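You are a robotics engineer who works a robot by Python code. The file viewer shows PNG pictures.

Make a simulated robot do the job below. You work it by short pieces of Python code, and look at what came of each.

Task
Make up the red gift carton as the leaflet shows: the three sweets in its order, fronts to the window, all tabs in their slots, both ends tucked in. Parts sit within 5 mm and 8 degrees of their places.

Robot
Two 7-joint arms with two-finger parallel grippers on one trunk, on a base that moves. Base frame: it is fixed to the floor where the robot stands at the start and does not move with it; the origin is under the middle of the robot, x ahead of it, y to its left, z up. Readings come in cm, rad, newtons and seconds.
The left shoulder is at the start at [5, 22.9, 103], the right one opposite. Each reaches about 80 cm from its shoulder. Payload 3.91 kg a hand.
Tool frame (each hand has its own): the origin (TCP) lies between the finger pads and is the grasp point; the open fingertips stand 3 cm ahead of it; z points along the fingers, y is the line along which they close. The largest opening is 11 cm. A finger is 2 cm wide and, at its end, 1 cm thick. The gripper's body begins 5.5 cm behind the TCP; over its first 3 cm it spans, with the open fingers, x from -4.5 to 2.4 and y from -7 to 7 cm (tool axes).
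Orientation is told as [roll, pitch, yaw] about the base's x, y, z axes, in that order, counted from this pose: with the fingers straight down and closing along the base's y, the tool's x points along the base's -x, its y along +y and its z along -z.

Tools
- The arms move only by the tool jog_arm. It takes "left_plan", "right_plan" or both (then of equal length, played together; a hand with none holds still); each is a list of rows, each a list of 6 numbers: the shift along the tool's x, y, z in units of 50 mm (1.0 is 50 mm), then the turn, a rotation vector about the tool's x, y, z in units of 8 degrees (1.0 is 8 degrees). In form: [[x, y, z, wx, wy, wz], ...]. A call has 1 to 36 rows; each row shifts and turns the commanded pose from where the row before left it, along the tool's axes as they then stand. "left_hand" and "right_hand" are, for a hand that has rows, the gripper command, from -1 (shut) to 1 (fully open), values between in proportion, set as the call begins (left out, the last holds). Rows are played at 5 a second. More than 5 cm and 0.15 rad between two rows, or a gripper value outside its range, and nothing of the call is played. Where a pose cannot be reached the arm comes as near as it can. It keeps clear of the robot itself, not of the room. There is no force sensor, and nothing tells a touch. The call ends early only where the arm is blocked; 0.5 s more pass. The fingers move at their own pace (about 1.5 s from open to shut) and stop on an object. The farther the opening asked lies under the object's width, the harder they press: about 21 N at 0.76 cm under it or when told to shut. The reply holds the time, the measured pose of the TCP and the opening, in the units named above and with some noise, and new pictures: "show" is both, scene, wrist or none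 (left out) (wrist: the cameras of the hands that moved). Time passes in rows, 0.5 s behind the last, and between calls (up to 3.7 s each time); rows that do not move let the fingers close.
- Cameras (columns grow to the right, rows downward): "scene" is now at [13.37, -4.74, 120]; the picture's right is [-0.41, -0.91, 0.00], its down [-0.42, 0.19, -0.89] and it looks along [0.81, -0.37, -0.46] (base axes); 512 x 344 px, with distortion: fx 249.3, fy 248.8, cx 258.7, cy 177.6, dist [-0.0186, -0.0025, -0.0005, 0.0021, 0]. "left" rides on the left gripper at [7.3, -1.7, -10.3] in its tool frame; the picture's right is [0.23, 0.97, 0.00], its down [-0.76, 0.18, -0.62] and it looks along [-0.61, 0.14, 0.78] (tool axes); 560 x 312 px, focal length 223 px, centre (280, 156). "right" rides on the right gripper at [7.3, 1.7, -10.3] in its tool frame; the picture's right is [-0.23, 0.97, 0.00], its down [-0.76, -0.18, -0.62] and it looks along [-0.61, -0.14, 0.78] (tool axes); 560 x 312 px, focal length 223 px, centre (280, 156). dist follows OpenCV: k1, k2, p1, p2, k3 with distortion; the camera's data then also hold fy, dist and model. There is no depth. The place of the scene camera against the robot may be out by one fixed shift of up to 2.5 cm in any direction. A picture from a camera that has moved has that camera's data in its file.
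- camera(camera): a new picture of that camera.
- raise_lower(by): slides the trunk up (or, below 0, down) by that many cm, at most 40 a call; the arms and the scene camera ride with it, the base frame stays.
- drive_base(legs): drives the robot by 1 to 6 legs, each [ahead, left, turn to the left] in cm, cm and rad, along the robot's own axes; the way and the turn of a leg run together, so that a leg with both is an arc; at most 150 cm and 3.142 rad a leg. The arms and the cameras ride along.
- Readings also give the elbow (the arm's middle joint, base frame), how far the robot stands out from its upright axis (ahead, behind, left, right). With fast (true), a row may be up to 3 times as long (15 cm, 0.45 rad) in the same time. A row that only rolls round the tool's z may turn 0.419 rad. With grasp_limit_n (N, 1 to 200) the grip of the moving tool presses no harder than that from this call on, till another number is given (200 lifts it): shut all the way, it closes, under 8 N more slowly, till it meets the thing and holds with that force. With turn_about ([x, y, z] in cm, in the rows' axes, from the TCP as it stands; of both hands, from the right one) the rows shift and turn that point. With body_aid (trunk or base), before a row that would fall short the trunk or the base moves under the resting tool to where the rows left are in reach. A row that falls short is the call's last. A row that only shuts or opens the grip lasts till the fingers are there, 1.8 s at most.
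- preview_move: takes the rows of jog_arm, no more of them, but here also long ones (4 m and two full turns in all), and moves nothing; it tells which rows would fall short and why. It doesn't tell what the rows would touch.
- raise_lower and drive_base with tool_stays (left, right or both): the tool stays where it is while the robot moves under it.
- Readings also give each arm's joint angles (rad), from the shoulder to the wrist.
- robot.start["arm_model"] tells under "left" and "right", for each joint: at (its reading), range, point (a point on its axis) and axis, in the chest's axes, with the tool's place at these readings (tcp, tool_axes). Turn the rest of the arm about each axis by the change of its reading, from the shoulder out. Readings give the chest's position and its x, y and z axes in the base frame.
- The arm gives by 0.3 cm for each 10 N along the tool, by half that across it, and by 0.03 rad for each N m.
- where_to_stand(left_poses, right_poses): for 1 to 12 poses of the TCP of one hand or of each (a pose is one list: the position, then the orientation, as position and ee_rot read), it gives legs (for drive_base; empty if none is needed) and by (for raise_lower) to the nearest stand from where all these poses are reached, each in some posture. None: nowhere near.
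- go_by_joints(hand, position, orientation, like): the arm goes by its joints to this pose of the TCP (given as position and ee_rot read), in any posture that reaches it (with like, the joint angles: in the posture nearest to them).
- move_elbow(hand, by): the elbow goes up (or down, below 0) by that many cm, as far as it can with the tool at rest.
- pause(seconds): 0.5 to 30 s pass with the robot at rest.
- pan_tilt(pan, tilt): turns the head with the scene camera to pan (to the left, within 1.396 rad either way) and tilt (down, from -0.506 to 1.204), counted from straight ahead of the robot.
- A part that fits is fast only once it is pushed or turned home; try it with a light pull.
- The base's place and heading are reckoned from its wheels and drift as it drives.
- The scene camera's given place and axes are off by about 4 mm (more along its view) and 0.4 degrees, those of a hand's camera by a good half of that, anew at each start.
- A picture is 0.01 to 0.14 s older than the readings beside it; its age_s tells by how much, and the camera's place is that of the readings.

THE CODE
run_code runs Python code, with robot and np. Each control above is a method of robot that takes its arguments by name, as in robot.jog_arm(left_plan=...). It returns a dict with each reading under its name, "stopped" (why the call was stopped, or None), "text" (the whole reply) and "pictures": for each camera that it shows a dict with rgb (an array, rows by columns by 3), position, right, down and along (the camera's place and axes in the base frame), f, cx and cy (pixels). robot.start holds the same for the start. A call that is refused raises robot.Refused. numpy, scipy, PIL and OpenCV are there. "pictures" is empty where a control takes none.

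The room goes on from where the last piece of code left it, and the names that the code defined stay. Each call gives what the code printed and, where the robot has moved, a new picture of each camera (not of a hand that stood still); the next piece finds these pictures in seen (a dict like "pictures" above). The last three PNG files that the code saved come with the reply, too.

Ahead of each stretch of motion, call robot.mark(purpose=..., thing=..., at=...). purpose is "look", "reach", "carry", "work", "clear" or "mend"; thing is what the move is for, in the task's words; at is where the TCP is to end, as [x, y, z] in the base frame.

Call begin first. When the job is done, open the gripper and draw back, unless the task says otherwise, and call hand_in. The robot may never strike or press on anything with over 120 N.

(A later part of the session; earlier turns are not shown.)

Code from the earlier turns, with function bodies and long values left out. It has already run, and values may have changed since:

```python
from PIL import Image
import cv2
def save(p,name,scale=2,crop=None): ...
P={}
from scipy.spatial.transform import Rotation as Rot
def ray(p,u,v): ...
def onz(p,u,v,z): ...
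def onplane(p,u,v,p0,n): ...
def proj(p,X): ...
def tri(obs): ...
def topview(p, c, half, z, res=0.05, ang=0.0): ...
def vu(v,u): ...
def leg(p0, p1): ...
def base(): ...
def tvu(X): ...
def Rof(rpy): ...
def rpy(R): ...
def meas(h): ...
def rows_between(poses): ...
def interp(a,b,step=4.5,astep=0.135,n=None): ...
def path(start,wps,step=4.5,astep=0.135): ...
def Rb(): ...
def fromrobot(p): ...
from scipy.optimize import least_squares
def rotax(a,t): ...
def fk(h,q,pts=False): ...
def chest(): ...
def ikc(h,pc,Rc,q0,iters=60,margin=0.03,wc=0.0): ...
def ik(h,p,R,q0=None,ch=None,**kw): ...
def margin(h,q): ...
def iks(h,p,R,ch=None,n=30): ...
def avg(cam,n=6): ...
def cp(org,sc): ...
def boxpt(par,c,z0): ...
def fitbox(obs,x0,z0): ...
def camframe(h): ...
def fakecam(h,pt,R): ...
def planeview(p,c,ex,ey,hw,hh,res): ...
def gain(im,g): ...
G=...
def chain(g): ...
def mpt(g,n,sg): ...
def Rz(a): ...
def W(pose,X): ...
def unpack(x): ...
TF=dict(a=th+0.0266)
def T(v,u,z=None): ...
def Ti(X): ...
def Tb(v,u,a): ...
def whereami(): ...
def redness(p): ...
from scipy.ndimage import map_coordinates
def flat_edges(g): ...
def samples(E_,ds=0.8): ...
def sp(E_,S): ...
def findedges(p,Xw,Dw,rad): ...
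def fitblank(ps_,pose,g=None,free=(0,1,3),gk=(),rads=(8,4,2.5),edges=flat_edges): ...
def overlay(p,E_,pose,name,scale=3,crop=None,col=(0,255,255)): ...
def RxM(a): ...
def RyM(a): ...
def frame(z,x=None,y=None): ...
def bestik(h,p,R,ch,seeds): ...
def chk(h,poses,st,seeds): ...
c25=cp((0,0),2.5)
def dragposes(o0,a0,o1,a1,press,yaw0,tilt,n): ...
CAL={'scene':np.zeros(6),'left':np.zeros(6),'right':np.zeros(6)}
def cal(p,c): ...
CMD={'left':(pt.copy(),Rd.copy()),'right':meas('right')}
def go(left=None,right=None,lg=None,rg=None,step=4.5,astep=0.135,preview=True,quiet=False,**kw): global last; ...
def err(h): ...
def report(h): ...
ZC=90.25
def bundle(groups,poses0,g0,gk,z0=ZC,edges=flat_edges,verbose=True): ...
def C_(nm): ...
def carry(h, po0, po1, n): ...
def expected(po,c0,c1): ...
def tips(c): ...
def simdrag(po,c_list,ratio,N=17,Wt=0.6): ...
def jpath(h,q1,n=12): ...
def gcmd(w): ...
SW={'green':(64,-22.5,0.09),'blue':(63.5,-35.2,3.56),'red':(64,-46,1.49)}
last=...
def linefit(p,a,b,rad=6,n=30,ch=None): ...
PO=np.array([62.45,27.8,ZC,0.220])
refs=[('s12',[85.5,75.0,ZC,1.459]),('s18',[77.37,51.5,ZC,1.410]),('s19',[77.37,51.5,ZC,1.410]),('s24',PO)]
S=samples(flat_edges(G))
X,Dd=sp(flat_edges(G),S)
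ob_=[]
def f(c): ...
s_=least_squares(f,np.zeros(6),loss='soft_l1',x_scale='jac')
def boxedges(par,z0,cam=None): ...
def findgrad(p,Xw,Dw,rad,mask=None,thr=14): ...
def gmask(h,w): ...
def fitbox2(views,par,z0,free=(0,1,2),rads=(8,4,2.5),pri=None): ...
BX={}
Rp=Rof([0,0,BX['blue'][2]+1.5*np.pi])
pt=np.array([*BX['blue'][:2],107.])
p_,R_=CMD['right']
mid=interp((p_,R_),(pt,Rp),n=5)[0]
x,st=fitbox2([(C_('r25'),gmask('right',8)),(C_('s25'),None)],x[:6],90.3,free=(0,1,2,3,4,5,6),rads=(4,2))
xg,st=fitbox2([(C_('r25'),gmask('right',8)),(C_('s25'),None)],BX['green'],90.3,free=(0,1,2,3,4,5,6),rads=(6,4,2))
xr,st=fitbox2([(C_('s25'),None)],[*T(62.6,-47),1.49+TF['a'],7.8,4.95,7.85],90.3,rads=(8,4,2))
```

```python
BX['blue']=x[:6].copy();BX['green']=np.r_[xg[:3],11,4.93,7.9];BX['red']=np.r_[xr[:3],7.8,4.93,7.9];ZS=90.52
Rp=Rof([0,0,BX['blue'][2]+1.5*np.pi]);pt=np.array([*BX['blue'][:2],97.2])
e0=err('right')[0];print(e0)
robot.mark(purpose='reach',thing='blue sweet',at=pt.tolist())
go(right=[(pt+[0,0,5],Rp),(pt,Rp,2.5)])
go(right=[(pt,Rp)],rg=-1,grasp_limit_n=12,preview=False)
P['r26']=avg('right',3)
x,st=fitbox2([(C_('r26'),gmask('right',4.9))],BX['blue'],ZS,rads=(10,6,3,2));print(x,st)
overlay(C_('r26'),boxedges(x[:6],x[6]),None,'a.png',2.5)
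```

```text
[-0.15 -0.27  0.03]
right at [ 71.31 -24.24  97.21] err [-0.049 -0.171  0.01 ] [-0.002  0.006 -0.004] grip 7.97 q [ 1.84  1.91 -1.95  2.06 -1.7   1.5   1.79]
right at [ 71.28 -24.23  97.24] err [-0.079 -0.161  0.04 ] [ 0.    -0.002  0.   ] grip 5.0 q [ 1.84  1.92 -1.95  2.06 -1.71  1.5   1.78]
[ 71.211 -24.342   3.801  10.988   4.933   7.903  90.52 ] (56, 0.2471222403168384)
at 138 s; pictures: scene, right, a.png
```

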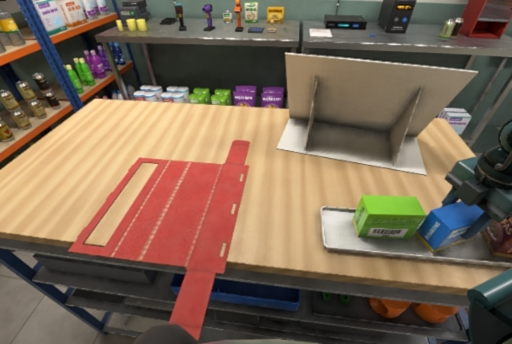

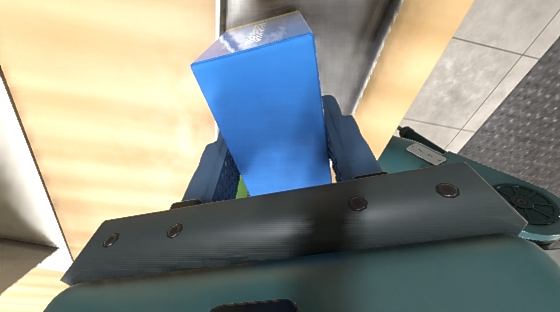

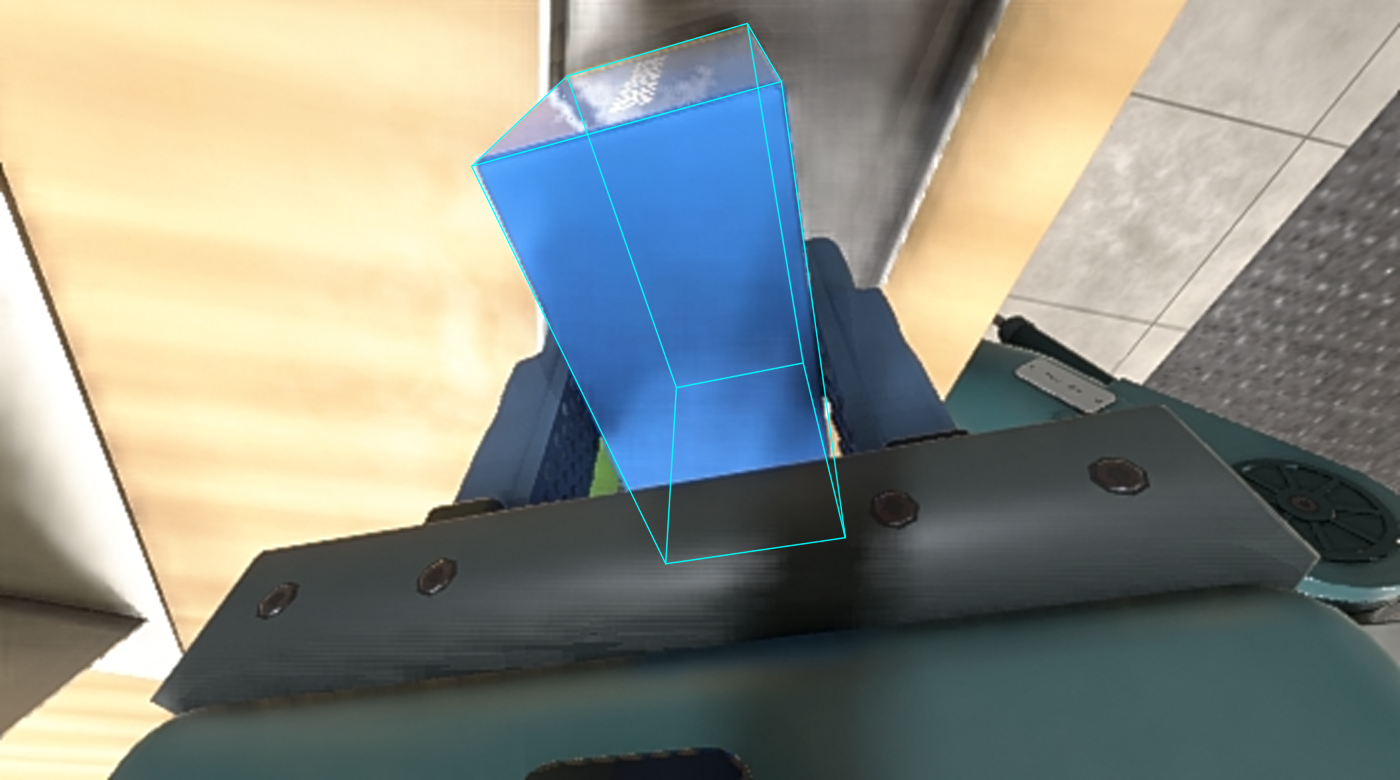

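```python
x[4]=5.02
x,st=fitbox2([(C_('r26'),gmask('right',4.9))],x[:6],ZS,free=(0,1,2,5,6),rads=(4,2));print(x,st)
x2,st=fitbox2([(C_('r25'),gmask('right',8))],np.r_[BX['blue'][:4],5.02,7.9],ZS,free=(0,1,2,3,5,6),rads=(4,2));print(x2,st)
pm,Rm=meas('right');print('in hand',Rm.T@(np.array([x[0],x[1],x[6]])-pm),x[2]+1.5*np.pi-rpy(Rm)[2]-4*np.pi)
```

```text
[ 71.24  -24.251   3.79   10.988   5.02    7.918  89.989] (59, 0.0807494696991588)
[ 71.339 -23.969   3.781  11.12    5.02    8.049  90.183] (80, 0.15486016259266283)
in hand [-0.014  0.059  7.251] -6.281081701243963
at 138 s; pictures: none, as the robot has not moved
```

```python
PO=np.array([62.44,27.75,ZC,0.218])
Rq=Rof([0,0,PO[3]+np.pi]);hov=W(PO,[-9.8,-3.5,0]);hov[2]=101.5
p_,R_=CMD['right'];top=np.array([*p_[:2],106.8]);mids=interp((top,R_),(np.array([*hov[:2],106.8]),Rq),n=10)
robot.mark(purpose='carry',thing='blue sweet',at=[*hov[:2],97.3])
go(right=[(p_+[0,0,3],R_,3),(top,R_),mids[6],(mids[8][0]-[0,0,2],mids[8][1]),(hov,Rq)],step=4.0)
P['r27']=avg('right',3);P['s27']=avg('scene',3)
po,_,st=fitblank([C_('r27')],PO,rads=(8,4,2.5));print(po,st)
overlay(C_('r27'),flat_edges(G),po,'a.png',2.5)
Image.fromarray(planeview(C_('r27'),W(PO,[-8,3,0]),Rz(PO[3])[:,0],Rz(PO[3])[:,1],10,14,0.025)).save('b.png')
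```

```text
right at [ 53.26  22.21 101.84] err [-0.369 -0.003  0.34 ] [-0.     0.    -0.001] grip 5.02 q [ 1.7   0.33 -1.74  1.73 -1.47  1.42  1.86]
[62.425 27.774 90.25   0.221] (71, 0.28828379526873205)
at 142 s; pictures: scene, right, a.png, b.png
```

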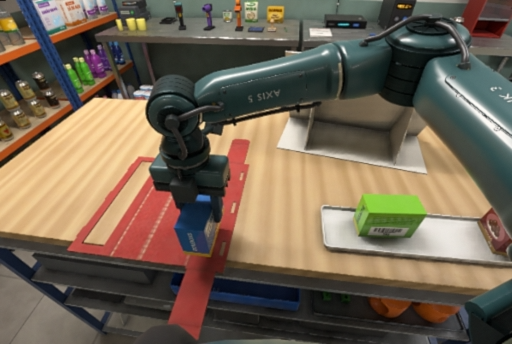

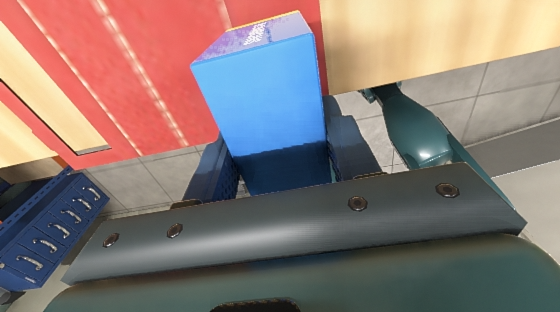

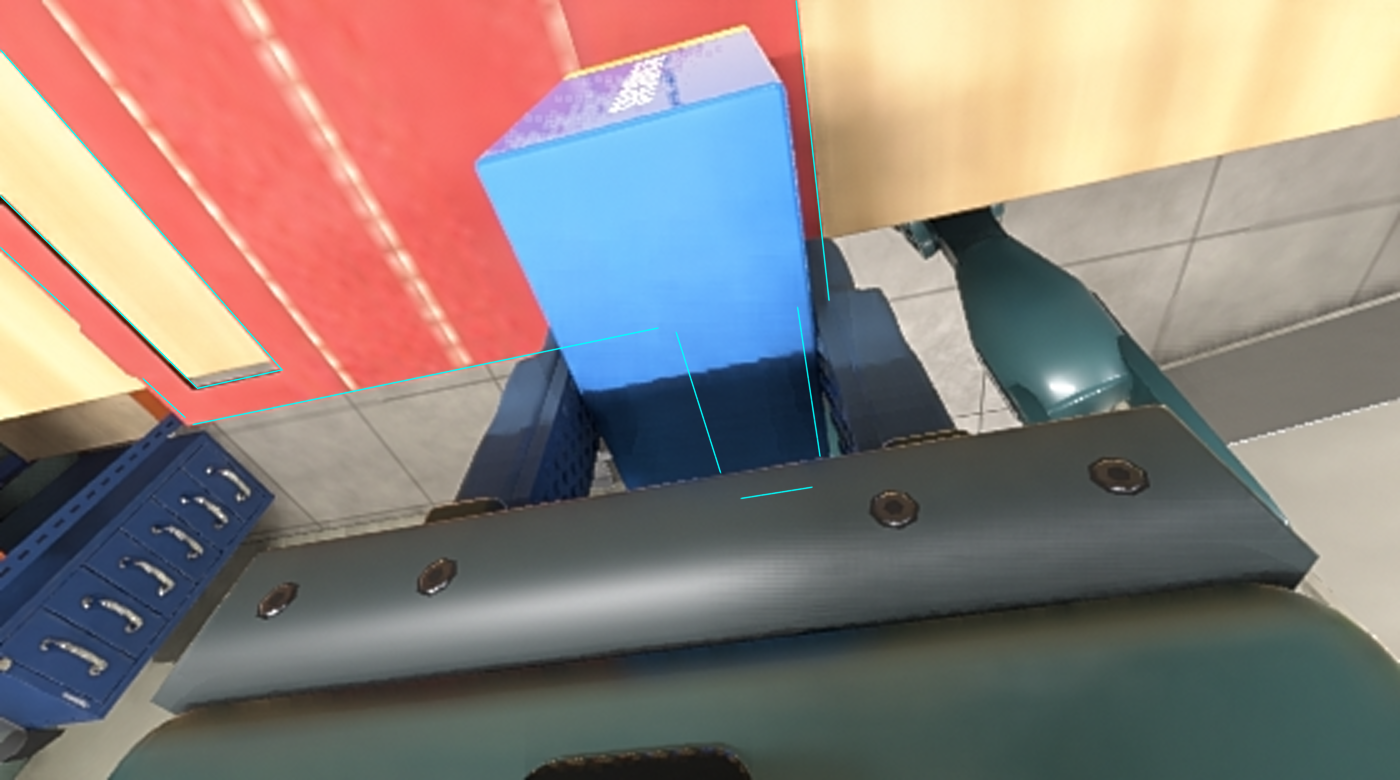

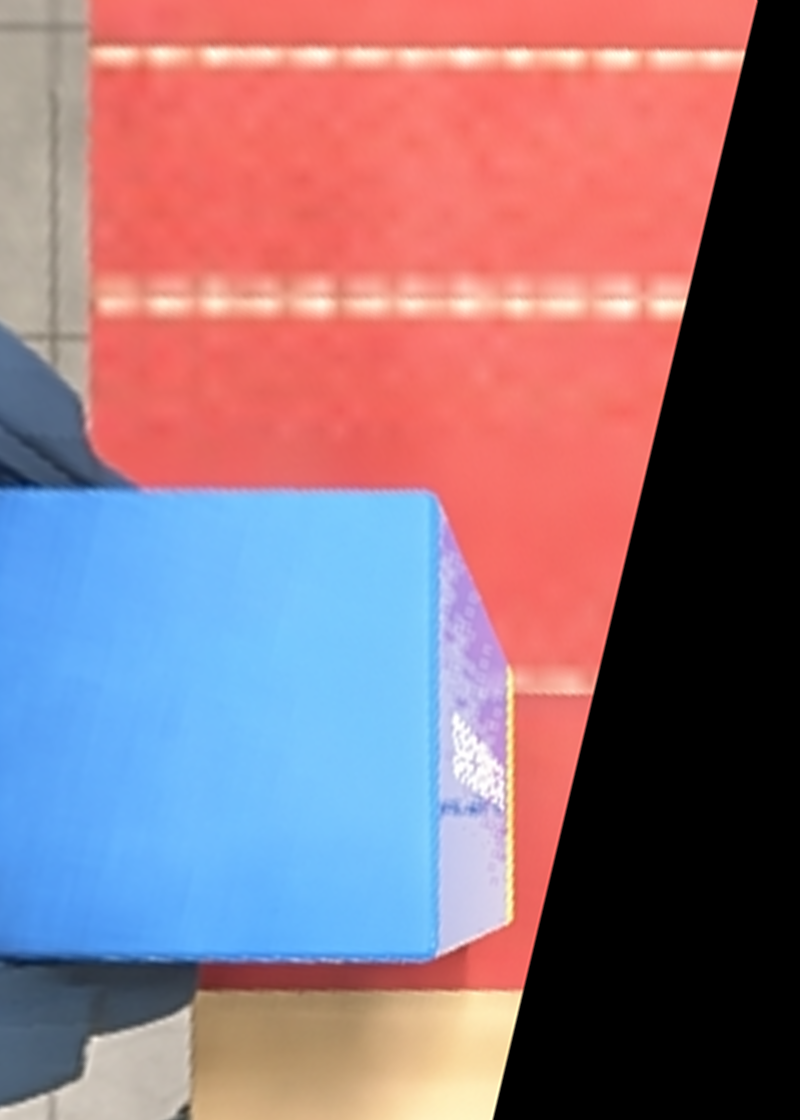

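```python
PO=np.array([62.43,27.77,ZC,0.219]);YC=-3.47;Rq=Rof([0,0,PO[3]+np.pi])
def now():
    global last
    return last
def corr(h,p,R,frac=1.0):
    e,a=err(h);return (np.array(p)-e*frac,Rot.from_rotvec(-a*frac).as_matrix()@R)
tg=W(PO,[-9.85,YC,0]);tg[2]=97.3
p1,_=corr('right',tg+[0,0,0.8],Rq,0.6)
go(right=[(p1,Rq,1.5)],preview=False);print('to go',tg-meas('right')[0])
p2,_=corr('right',tg-[0,0,0.1],Rq)
go(right=[(p2,Rq,0.5)],preview=False);print('to go',tg-meas('right')[0])
P['r28']=avg('right',3);P['s28']=avg('scene',3)
print(fitblank([C_('r28')],PO,rads=(6,4,2.5))[::2])
pm,Rm=meas('right');x,st=fitbox2([(C_('r28'),gmask('right',5))],[*pm[:2],PO[3]-np.pi/2,11.05,5.02,7.92],pm[2]-7.2,free=(0,1,2,6),rads=(6,3,2));print(x,st,Rz(PO[3]).T@(np.r_[x[:2],x[6]]-PO[:3]))
save(P['r28'],'a.png',2.5)
```

```text
right at [53.41 22.31 98.05] err [-0.38   0.065  0.154] [-0.002 -0.    -0.004] grip 5.02 q [ 1.64  0.32 -1.79  1.72 -1.53  1.37  1.86]
to go [ 0.159 -0.067 -0.75 ]
right at [53.64 22.12 97.27] err [-0.31  -0.058  0.224] [-0.     0.    -0.002] grip 5.02 q [ 1.63  0.33 -1.8   1.71 -1.55  1.36  1.85]
to go [-0.071  0.123  0.03 ]
(array([62.363, 27.448, 90.25 ,  0.211]), (39, 0.3044419359332981))
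[53.706 22.052 -1.351 11.05   5.02   7.92  90.045] (58, 0.06528700450210725) [-9.758 -3.686 -0.205]
at 144 s; pictures: scene, right, a.png
```

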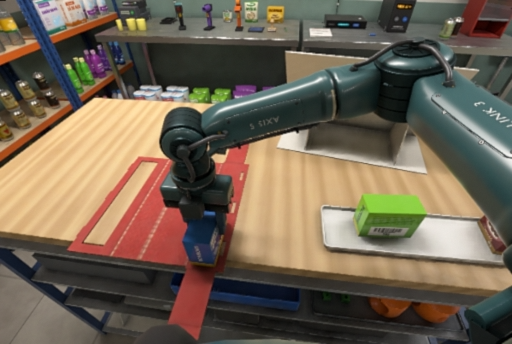

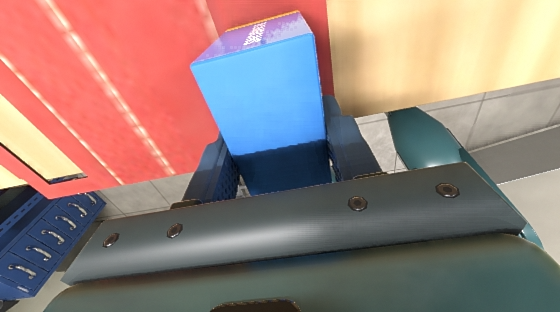

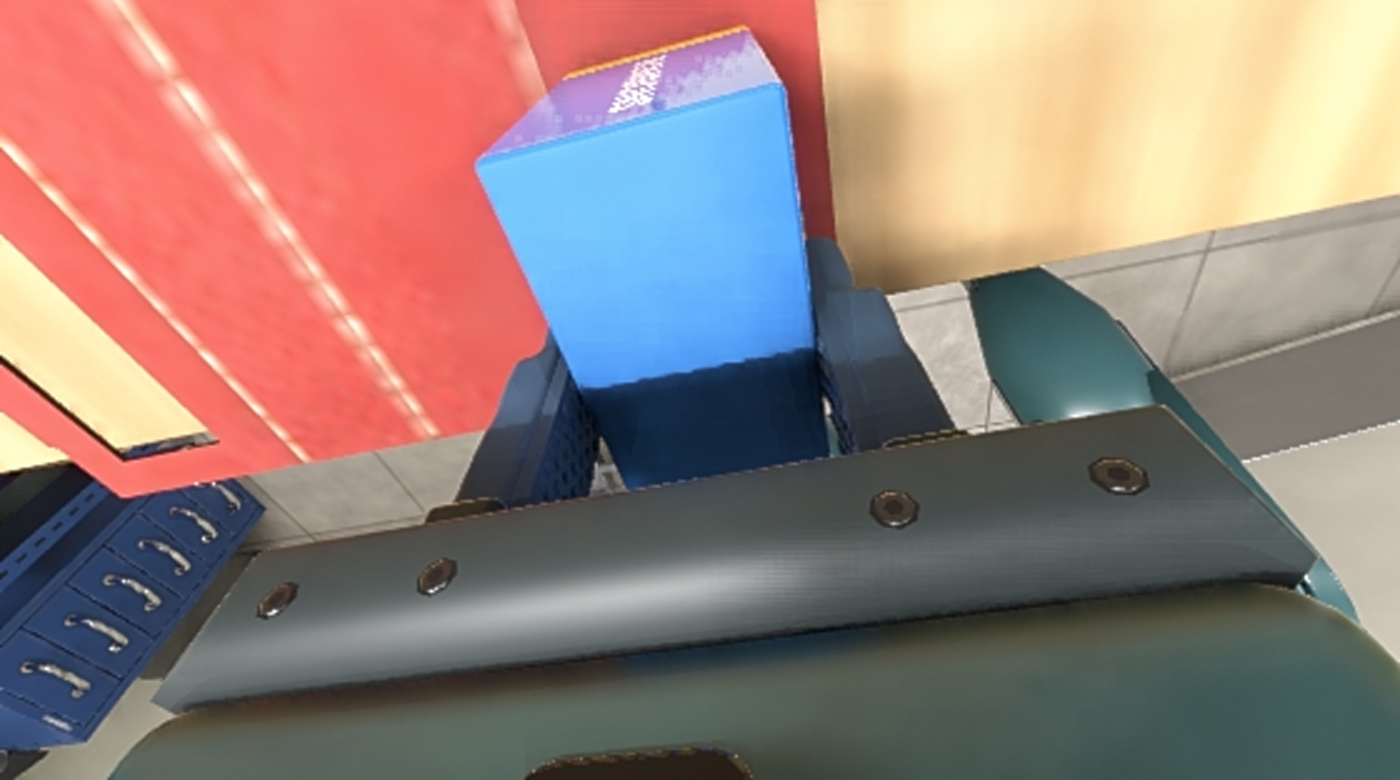

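```python
def L_(X,po=None):
    po=PO if po is None else po;return Rz(po[3]).T@(np.array(X)-po[:3])
def rect(p,c,hw,hh,res,name,po=None,z=0):
    po=PO if po is None else po
    im=planeview(p,W(po,[c[0],c[1],z]),Rz(po[3])[:,0],Rz(po[3])[:,1],hw,hh,res)
    for X_ in range(int(np.ceil(c[0]-hw)),int(c[0]+hw)+1):
        j=int((X_-c[0]+hw)/res);cv2.line(im,(j,0),(j,8),(0,0,0),1);cv2.putText(im,str(X_),(j-8,22),0,0.4,(0,0,0),1)
    for Y_ in range(int(np.ceil(c[1]-hh)),int(c[1]+hh)+1):
        i=int((c[1]+hh-Y_)/res);cv2.line(im,(0,i),(8,i),(0,0,0),1);cv2.putText(im,str(Y_),(10,i+4),0,0.4,(0,0,0),1)
    Image.fromarray(im).save(name)
p=C_('r28')
for n,uv in dict(footB=(564,76),footF=(746,26),h0a=(514,0),h0b=(543,88),fea=(815,0),feb=(832,230),enda=(250,474),endb=(480,430),corner=(120,498),h1=(429,438),h2=(297,463)).items():print(n,L_(onz(p,*c25(*uv),90.2)))
rect(C_('l13'),[4,-4],14,5,0.025,'a.png',po=np.array([85.7,75.1,90.15,1.461]))
```

```text
footB [-4.251 -1.111 -0.05 ]
footF [-4.264 -6.168 -0.05 ]
h0a [-2.358 -0.518 -0.05 ]
h0b [-4.392 -0.433 -0.05 ]
fea [-4.121 -7.98  -0.05 ]
feb [-10.354  -7.872  -0.05 ]
enda [-15.83   18.658  -0.05 ]
endb [-15.755   7.306  -0.05 ]
corner [-15.827  25.767  -0.05 ]
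h1 [-15.678   9.637  -0.05 ]
h2 [-15.703  16.123  -0.05 ]
at 144 s; pictures: a.png
```

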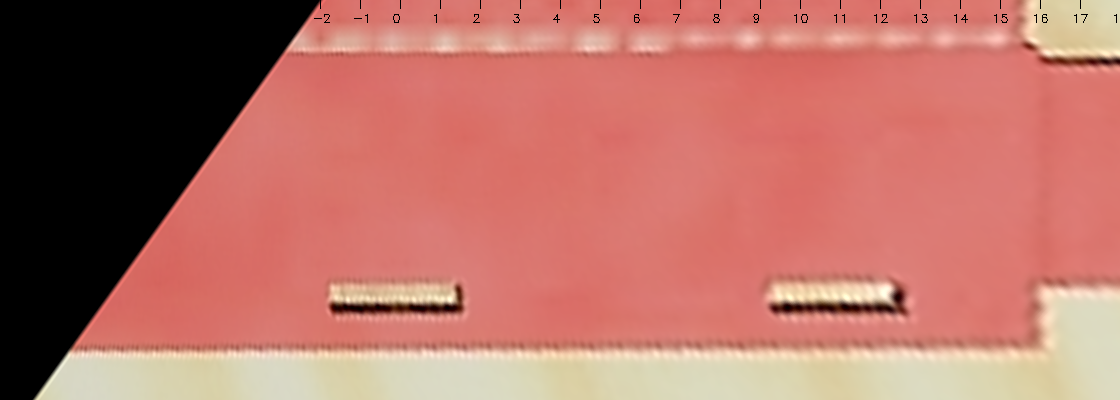

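```python
p_,R_=CMD['right']
robot.mark(purpose='clear',thing='blue sweet',at=(p_+[0,0,6]).tolist())
go(right=[(p_,R_)],rg=gcmd(7.4),preview=False)
Rp=Rof([0,0,BX['red'][2]+0.5*np.pi]);pt=np.array([*BX['red'][:2],106.])
robot.mark(purpose='reach',thing='dark red sweet',at=[*pt[:2],97.2])
mid=interp((p_,R_),(pt,Rp),n=10)[0]
go(right=[(p_+[0,0,4.5],R_),(np.array([*mid[0][:2],104.5]),mid[1]),(pt,Rp)])
P['r29']=avg('right',3);P['s29']=avg('scene',3)
x,st=fitbox2([(C_('r29'),gmask('right',7.4))],np.r_[BX['red'][:3],7.85,5.02,7.95],90.15,rads=(14,8,4,2));print(x,st)
x,st=fitbox2([(C_('r29'),gmask('right',7.4))],x[:6],90.15,free=(0,1,2,3,5),rads=(4,2));print(x,st)
overlay(C_('r29'),boxedges(x[:6],x[6]),None,'a.png',2.5)
xb,st=fitbox2([(C_('s29'),None)],[*W(PO,[-9.8,-3.6,0])[:2],PO[3]-np.pi/2,11.1,5.02,7.95],90.2,rads=(4,2));print(L_([*xb[:2],ZC]),xb[2]-PO[3]+np.pi/2,st)
print(fitblank([C_('s29')],PO,rads=(4,2.5))[::2])
```

```text
right at [53.75 22.14 97.17] err [-0.2   -0.038  0.124] [-0.     0.    -0.002] grip 7.38 q [ 1.62  0.33 -1.8   1.71 -1.55  1.35  1.85]
right at [ 73.63 -35.3  106.07] err [-0.181 -0.326  0.07 ] [0.002 0.002 0.   ] grip 7.38 q [ 1.71  2.03 -1.52  1.82 -1.59  1.75  0.34]
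[ 73.776 -34.457   1.689   7.85    5.02    7.95   90.15 ] (87, 0.20362413359035625)
[ 73.66  -34.472   1.689   8.089   5.02    7.94   90.15 ] (89, 0.15189884740664694)
[-9.742 -3.467  0.   ] 0.008108889293636734 (111, 0.23237242028551217)
(array([62.502, 27.664, 90.25 ,  0.215]), (199, 0.18654635912272005))
at 149 s; pictures: scene, right, a.png
```

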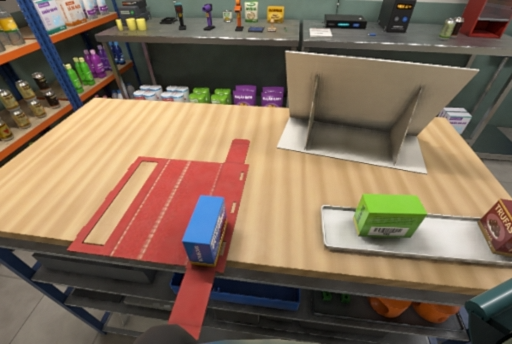

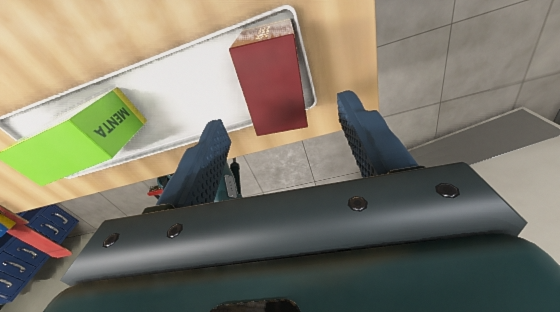

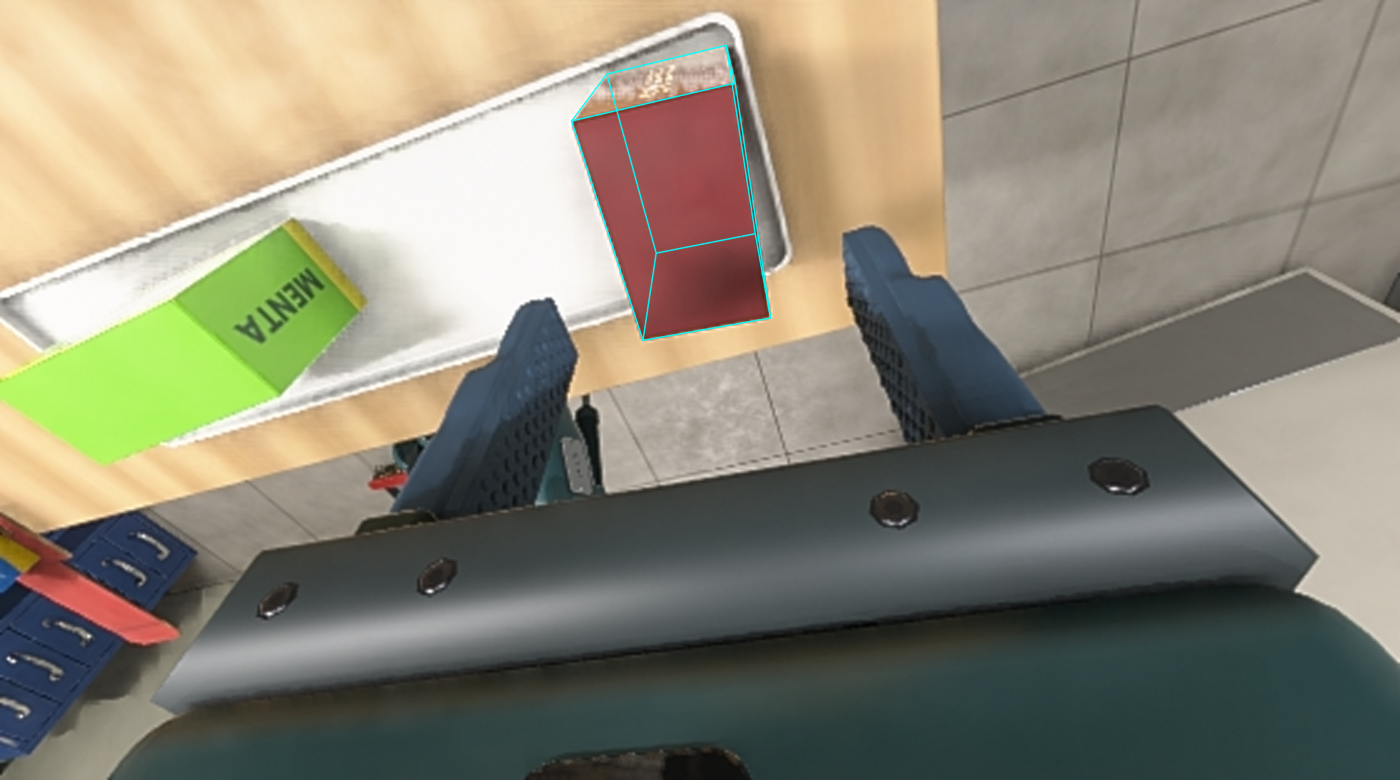

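```python
BX['red']=np.r_[x[:3],8.0,5.02,7.95]
Rp=Rof([0,0,BX['red'][2]+0.5*np.pi]);pt=np.array([*BX['red'][:2],97.25]);p1,_=corr('right',pt,Rp,0.7)
robot.mark(purpose='reach',thing='dark red sweet',at=pt.tolist())
go(right=[(p1+[0,0,4.5],Rp),(p1,Rp,2.5)])
go(right=[(p1,Rp)],rg=-1,preview=False)
P['r30']=avg('right',3)
x,st=fitbox2([(C_('r30'),gmask('right',5))],BX['red'],90.1,free=(0,1,2,6),rads=(10,6,3,2));print(x,st)
pm,Rm=meas('right');inh=Rm.T@(np.array([x[0],x[1],x[6]])-pm);print('in hand',inh)
def carrypath(p0,y0,p1,y1,ztop,n=24):
    out=[]
    for t in np.linspace(0,1,n+1)[1:]:
        s_=t*t*(3-2*t)*0.4+0.6*t
        z=ztop if t<0.8 else ztop+(p1[2]-ztop)*((t-0.8)/0.2)**2
        out.append((np.array([*(p0[:2]+(p1[:2]-p0[:2])*min(1,s_*1.0)),z]),Rof([0,0,y0+(y1-y0)*t])))
    return out
if 4.8<last['right_grip_width']<5.3:
    Rq=Rof([0,0,PO[3]]);hov=W(PO,[0.5,-3.52,0]);hov[2]=106.2
    y0=BX['red'][2]+0.5*np.pi;p_,R_=CMD['right']
    robot.mark(purpose='carry',thing='dark red sweet',at=[*hov[:2],97.3])
    go(right=[(p_+[0,0,3],R_,3),(np.array([*p_[:2],106.6]),R_)]+carrypath(p_,y0,hov,PO[3]+2*np.pi,106.6,25))
    P['r31']=avg('right',3);P['s31']=avg('scene',3);save(P['r31'],'a.png',2.5)
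```

```text
right at [ 73.89 -34.1   97.47] err [0.103 0.144 0.269] [-0.001  0.001 -0.002] grip 7.38 q [ 1.66  2.02 -1.77  1.83 -1.64  1.47  0.39]
right at [ 73.91 -34.11  97.47] err [0.123 0.134 0.269] [ 0.001  0.    -0.002] grip 4.92 q [ 1.66  2.02 -1.77  1.83 -1.64  1.46  0.39]
[ 74.166 -34.647   1.695   8.      5.02    7.95   91.389] (46, 0.09606801015206902)
in hand [0.192 0.57  6.08 ]
right at [ 63.47  24.45 106.52] err [-0.213  0.007  0.32 ] [-0.002  0.003  0.   ] grip 4.93 q [ 1.64  0.35 -1.52  1.38 -1.52  1.66 -1.64]
at 157 s; pictures: scene, right, a.png
```

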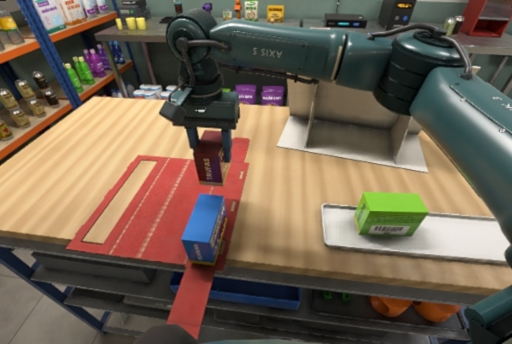

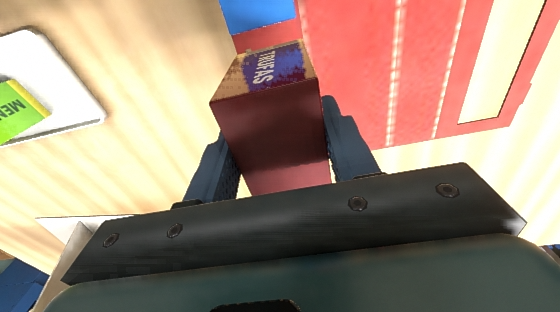

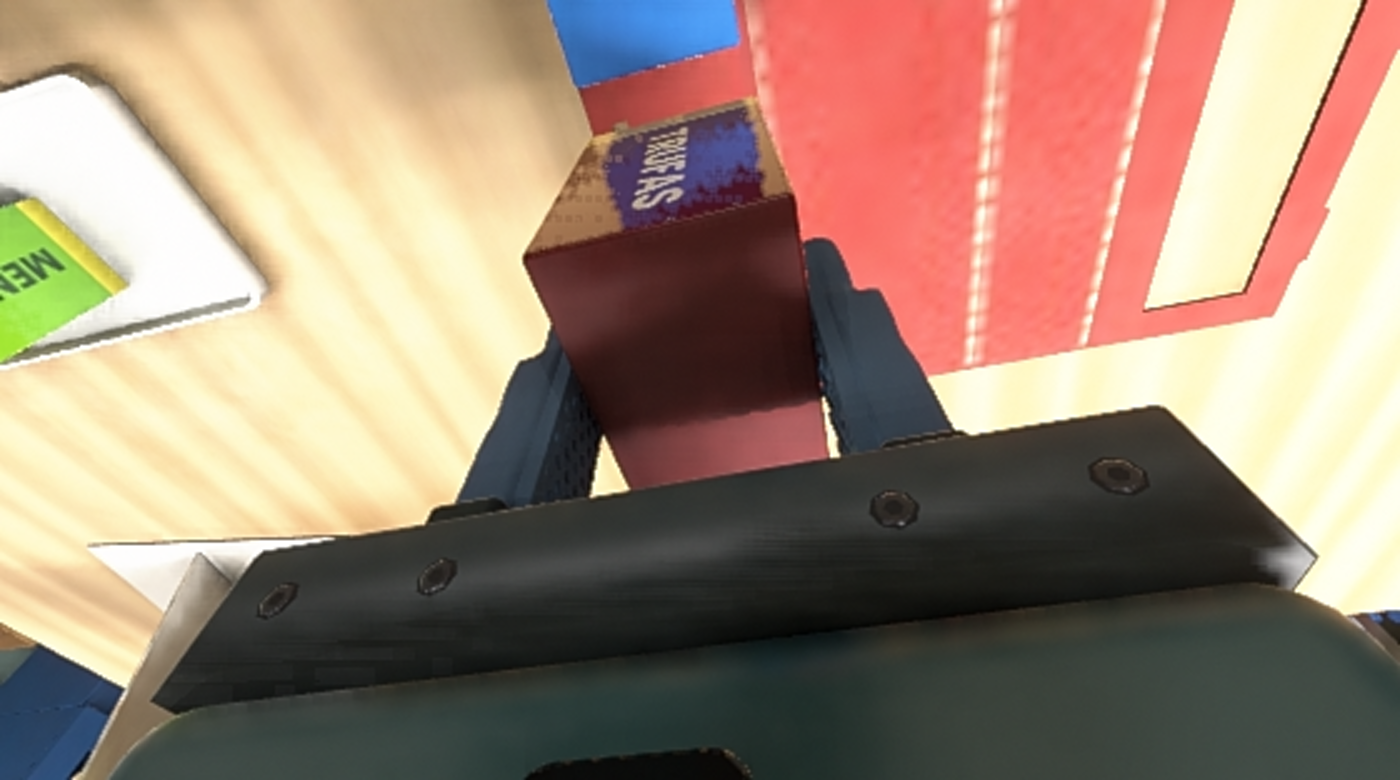

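```python
pf=fakecam('right',np.zeros(3),np.eye(3))
def inhand(tl,tr,bl,br,d):
    def f(x):
        X_,Zt,H,y0=x
        return (proj(pf,[[X_,y0-d/2,Zt],[X_,y0+d/2,Zt],[X_,y0-d/2,Zt+H],[X_,y0+d/2,Zt+H]])-np.array([tl,tr,bl,br])).ravel()
    s_=least_squares(f,[4,-1,8,0]);return s_.x,np.abs(s_.fun).max()
print('red',inhand(c25(523,255),c25(792,193),c25(592,137),c25(755,97),4.95))
print('blue',inhand(c25(476,161),c25(782,83),c25(564,76),c25(746,26),5.02))
p=C_('r31');print('blue top end',[L_(onz(p,*c25(*uv),98.1)) for uv in((580,88),(738,45))])
print(fitblank([p],PO,rads=(8,4,2.5))[::2])
for n,uv in dict(h0a=(744,0),h0b=(757,95),enda=(930,376),corner=(1272,315),h1=(972,366),h2=(1089,346),fe=(578,90)).items():print(n,L_(onz(p,*c25(*uv),90.2)))
```

```text
red (array([ 3.605, -0.544,  8.027,  0.066]), np.float64(0.6028879744556548))
blue (array([ 5.351, -0.664,  7.595,  0.079]), np.float64(0.8577418802067882))
blue top end [array([-4.664, -5.906,  7.85 ]), array([-4.681, -1.075,  7.85 ])]
(array([62.241, 27.756, 90.25 ,  0.224]), (74, 0.20127314073794184))
h0a [-5.146 -0.34  -0.05 ]
h0b [-1.723 -0.394 -0.05 ]
enda [15.493  7.194 -0.05 ]
corner [15.39  25.414 -0.05 ]
h1 [15.289  9.586 -0.05 ]
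h2 [15.322 16.017 -0.05 ]
fe [-3.638 -7.825 -0.05 ]
at 157 s; pictures: none, as the robot has not moved
```

```python
Rq=Rof([0,0,PO[3]]);tg=W(PO,[-0.72,-3.57,0]);tg[2]=97.5
go(right=[(tg+Rz(PO[3])@[0.7,0,6],Rq,3),(tg+Rz(PO[3])@[0.3,0,0.8],Rq,2.5)],preview=False);print('to go',L_(tg)-L_(meas('right')[0]))
P['r32']=avg('right',2);save(P['r32'],'a.png',4,(160,0,400,150))
p=C_('r32');pm,Rm=meas('right');print('red face',L_(pm+Rm@[3.6,0.066,7.48]))
```

```text
right at [62.68 24.2  98.48] err [-0.116  0.006  0.18 ] [-0.002  0.003 -0.002] grip 4.93 q [ 1.5   0.36 -1.6   1.43 -1.63  1.51 -1.6 ]
to go [-0.188 -0.031 -0.98 ]
red face [-4.154 -3.473  0.761]
at 159 s; pictures: scene, right, a.png
```

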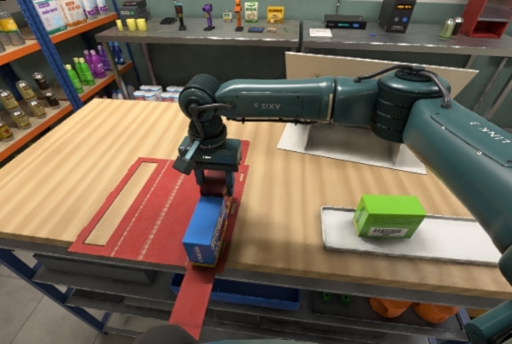

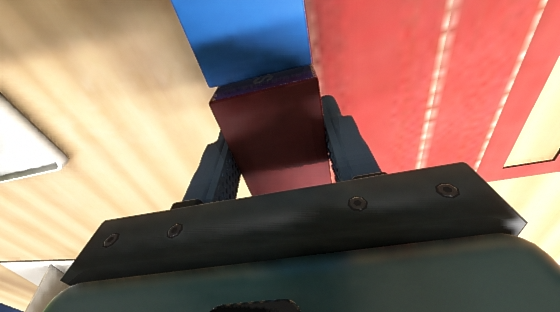

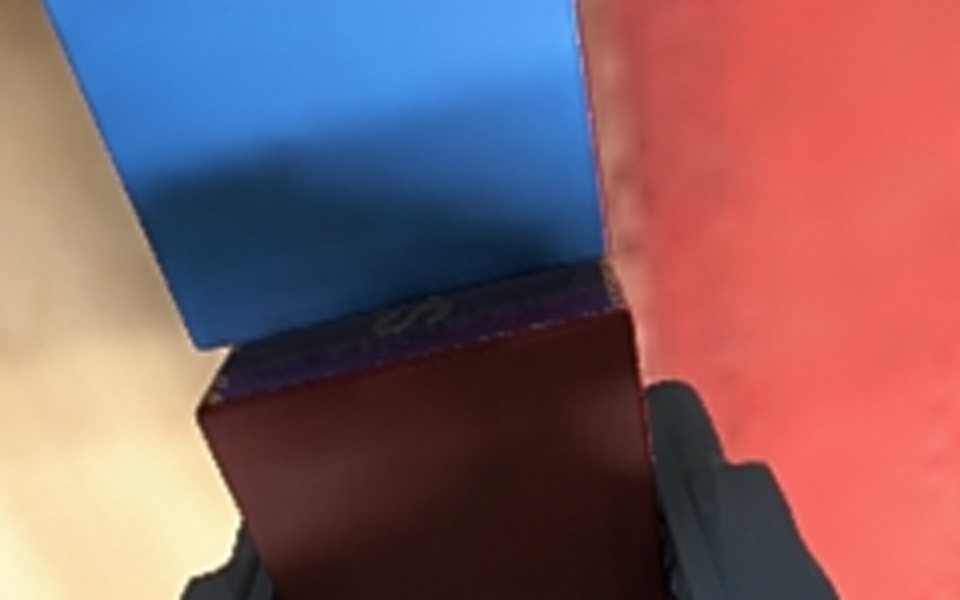

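```python
c4=cp((160,0),4)
print('blue end',[L_(onz(p,*c4(*uv),97.95)) for uv in((196,349),(606,258))])
d=tg-meas('right')[0]-[0,0,0.05]
go(right=[(CMD['right'][0]+d,Rq,0.5)],preview=False);print('to go',L_(tg)-L_(meas('right')[0]))
P['r33']=avg('right',2);save(P['r33'],'a.png',4,(160,0,400,150))
```

```text
blue end [array([-4.65 , -6.152,  7.7  ]), array([-4.564, -1.035,  7.7  ])]
right at [62.53 24.04 97.5 ] err [-0.088 -0.083  0.23 ] [-0.002  0.003 -0.002] grip 4.93 q [ 1.48  0.37 -1.6   1.43 -1.64  1.5  -1.6 ]
to go [-0.007  0.093  0.   ]
at 160 s; pictures: scene, right, a.png
```

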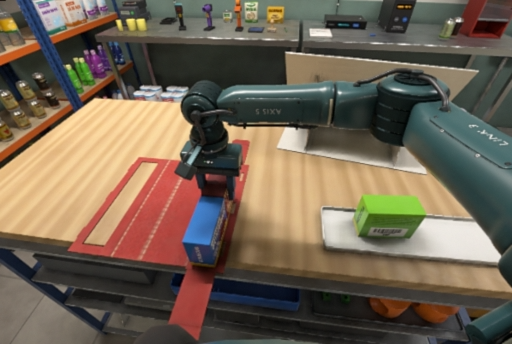

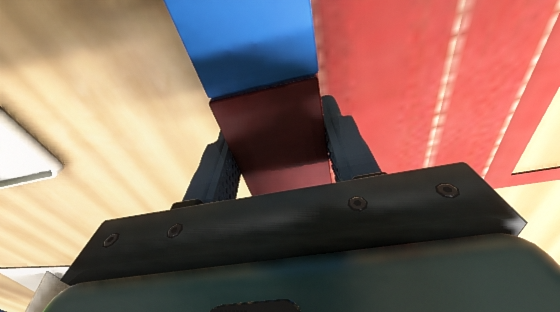

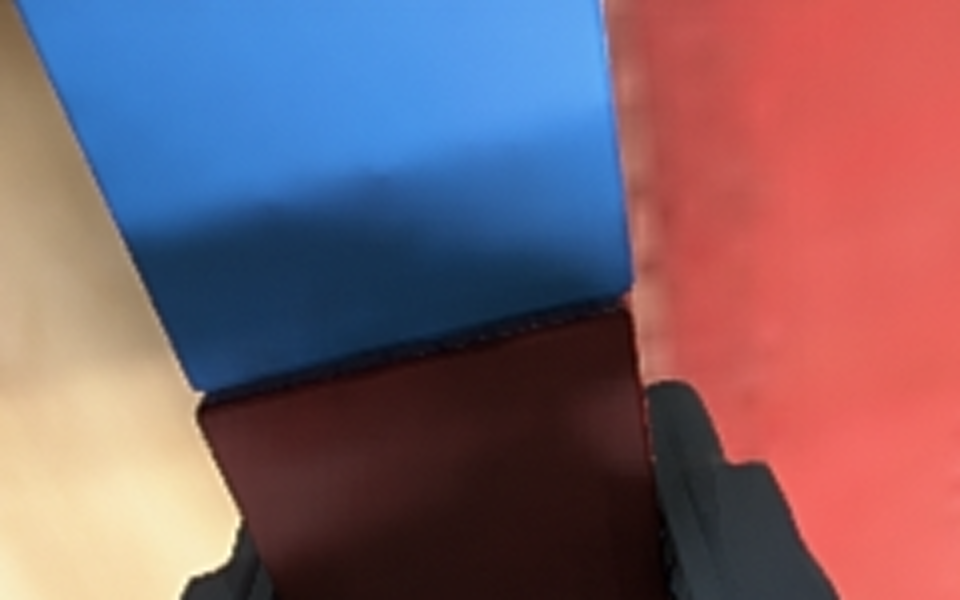

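```python
p_,R_=CMD['right']
robot.mark(purpose='clear',thing='dark red sweet',at=(p_+[0,0,6]).tolist())
go(right=[(p_,R_)],rg=gcmd(7.4),preview=False)
Rp=Rof([0,0,BX['green'][2]+1.5*np.pi]);pt=np.array([*BX['green'][:2],106.])
robot.mark(purpose='reach',thing='green sweet',at=[*pt[:2],97.3])
mid=interp((p_,R_),(pt,Rp),n=12)[0]
go(right=[(p_+[0,0,4.5],R_),(np.array([*mid[0][:2],104.]),mid[1]),(pt,Rp)])
P['r34']=avg('right',3);P['s34']=avg('scene',3)
x,st=fitbox2([(C_('r34'),gmask('right',7.4))],np.r_[BX['green'][:3],11.05,5.0,7.95],90.15,rads=(14,8,4,2));print(x,st)
x,st=fitbox2([(C_('r34'),gmask('right',7.4))],x[:6],90.15,free=(0,1,2,3,5),rads=(4,2));print(x,st)
overlay(C_('r34'),boxedges(x[:6],x[6]),None,'a.png',2.5)
print(fitblank([C_('s34')],PO,rads=(4,2.5))[::2])
```

```text
right at [62.55 24.05 97.5 ] err [-0.068 -0.073  0.23 ] [ 0.001  0.004 -0.003] grip 7.4 q [ 1.48  0.37 -1.6   1.43 -1.64  1.5  -1.6 ]
right at [ 68.55 -11.46 106.13] err [-0.266 -0.082  0.13 ] [ 0.     0.003 -0.003] grip 7.4 q [ 1.57  1.56 -1.44  2.17 -1.49  1.68 -0.56]
[ 68.739 -11.095   0.3    11.05    5.      7.95   90.15 ] (61, 0.4139803699035811)
[ 68.737 -11.069   0.302  11.047   5.      8.224  90.15 ] (62, 0.1582686733252468)
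(array([62.459, 27.668, 90.25 ,  0.214]), (193, 0.19425812123901695))
at 163 s; pictures: scene, right, a.png
```

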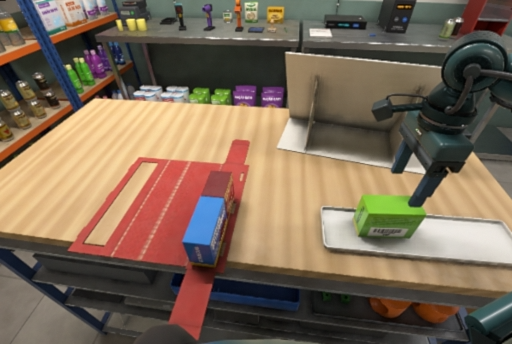

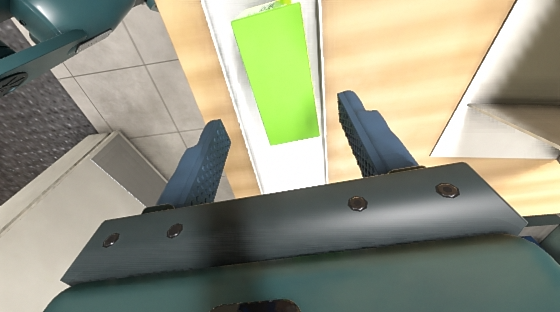

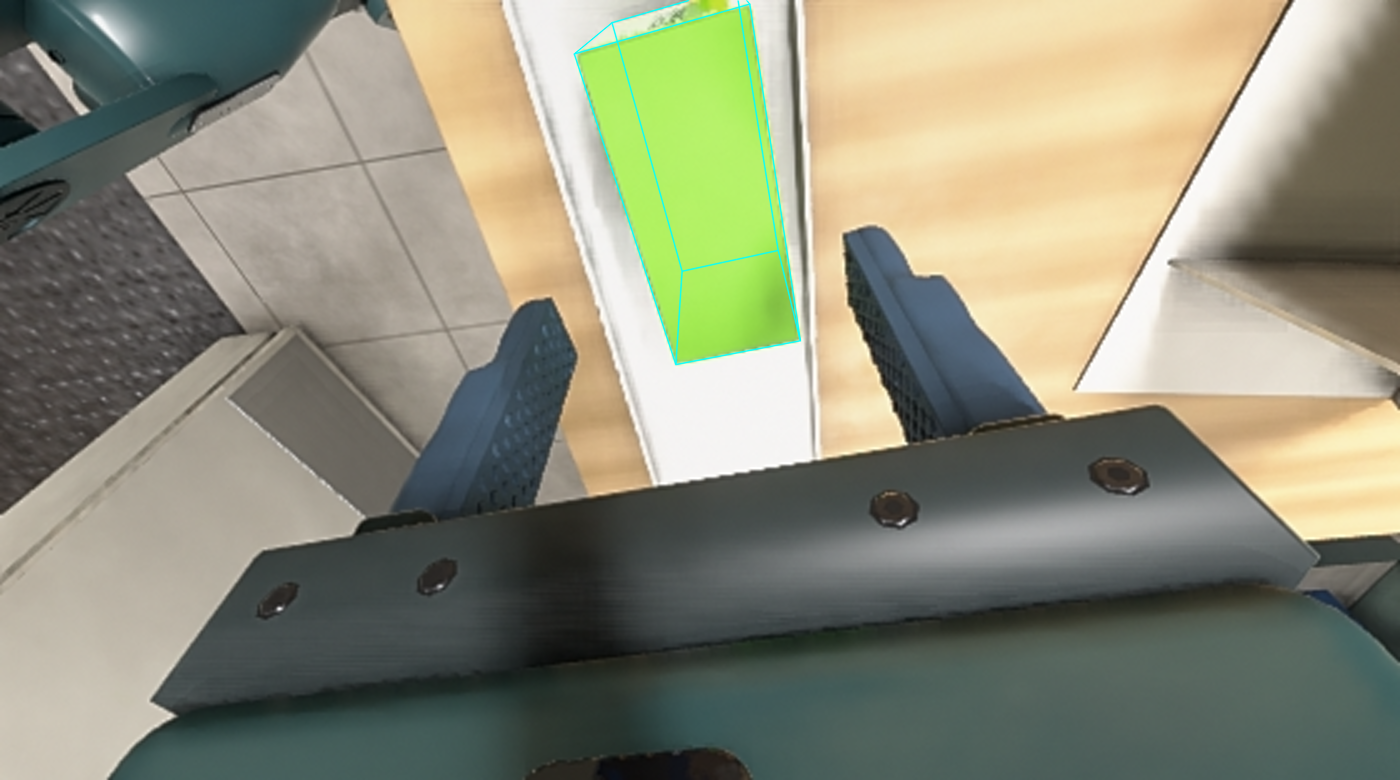

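```python
BX['green']=np.r_[x[:3],11.0,5.0,7.95]
Rp=Rof([0,0,BX['green'][2]+1.5*np.pi]);pt=np.array([*BX['green'][:2],97.25])
robot.mark(purpose='reach',thing='green sweet',at=pt.tolist())
go(right=[(pt+[0,0,4.5],Rp),(pt,Rp,2.5)])
go(right=[(pt,Rp)],rg=-1,preview=False);zpick=meas('right')[0][2]
if 4.8<last['right_grip_width']<5.3:
    Rq=Rof([0,0,PO[3]+np.pi]);hov=W(PO,[11.0,-3.55,0]);hov[2]=99.8
    y0=BX['green'][2]-0.5*np.pi;p_,R_=CMD['right']
    robot.mark(purpose='carry',thing='green sweet',at=[*W(PO,[9.7,-3.55,0])[:2],97.3])
    via=W(PO,[11.5,-13,0]);via[2]=101;ya=PO[3]-np.pi
    go(right=[(p_+[0,0,3.5],R_,3),(via,Rof([0,0,ya+0.05]),3.5),(hov,Rq,3)])
    P['r35']=avg('right',3);P['s35']=avg('scene',3);save(P['r35'],'a.png',2.5);save(P['s35'],'b.png',6,(130,110,330,290))
```

```text
right at [ 68.69 -10.92  97.5 ] err [-0.047  0.149  0.25 ] [-0.003  0.005 -0.002] grip 7.4 q [ 1.38  1.53 -1.56  2.16 -1.68  1.43 -0.54]
right at [ 68.68 -10.91  97.49] err [-0.057  0.159  0.24 ] [-0.002  0.004 -0.002] grip 4.93 q [ 1.38  1.53 -1.56  2.16 -1.68  1.43 -0.54]
right at [73.75 26.75 99.89] err [-0.189  0.055  0.09 ] [0.    0.004 0.004] grip 4.97 q [ 1.51  0.23 -1.56  0.86 -1.61  1.54  1.09]
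at 170 s; pictures: scene, right, a.png, b.png
```

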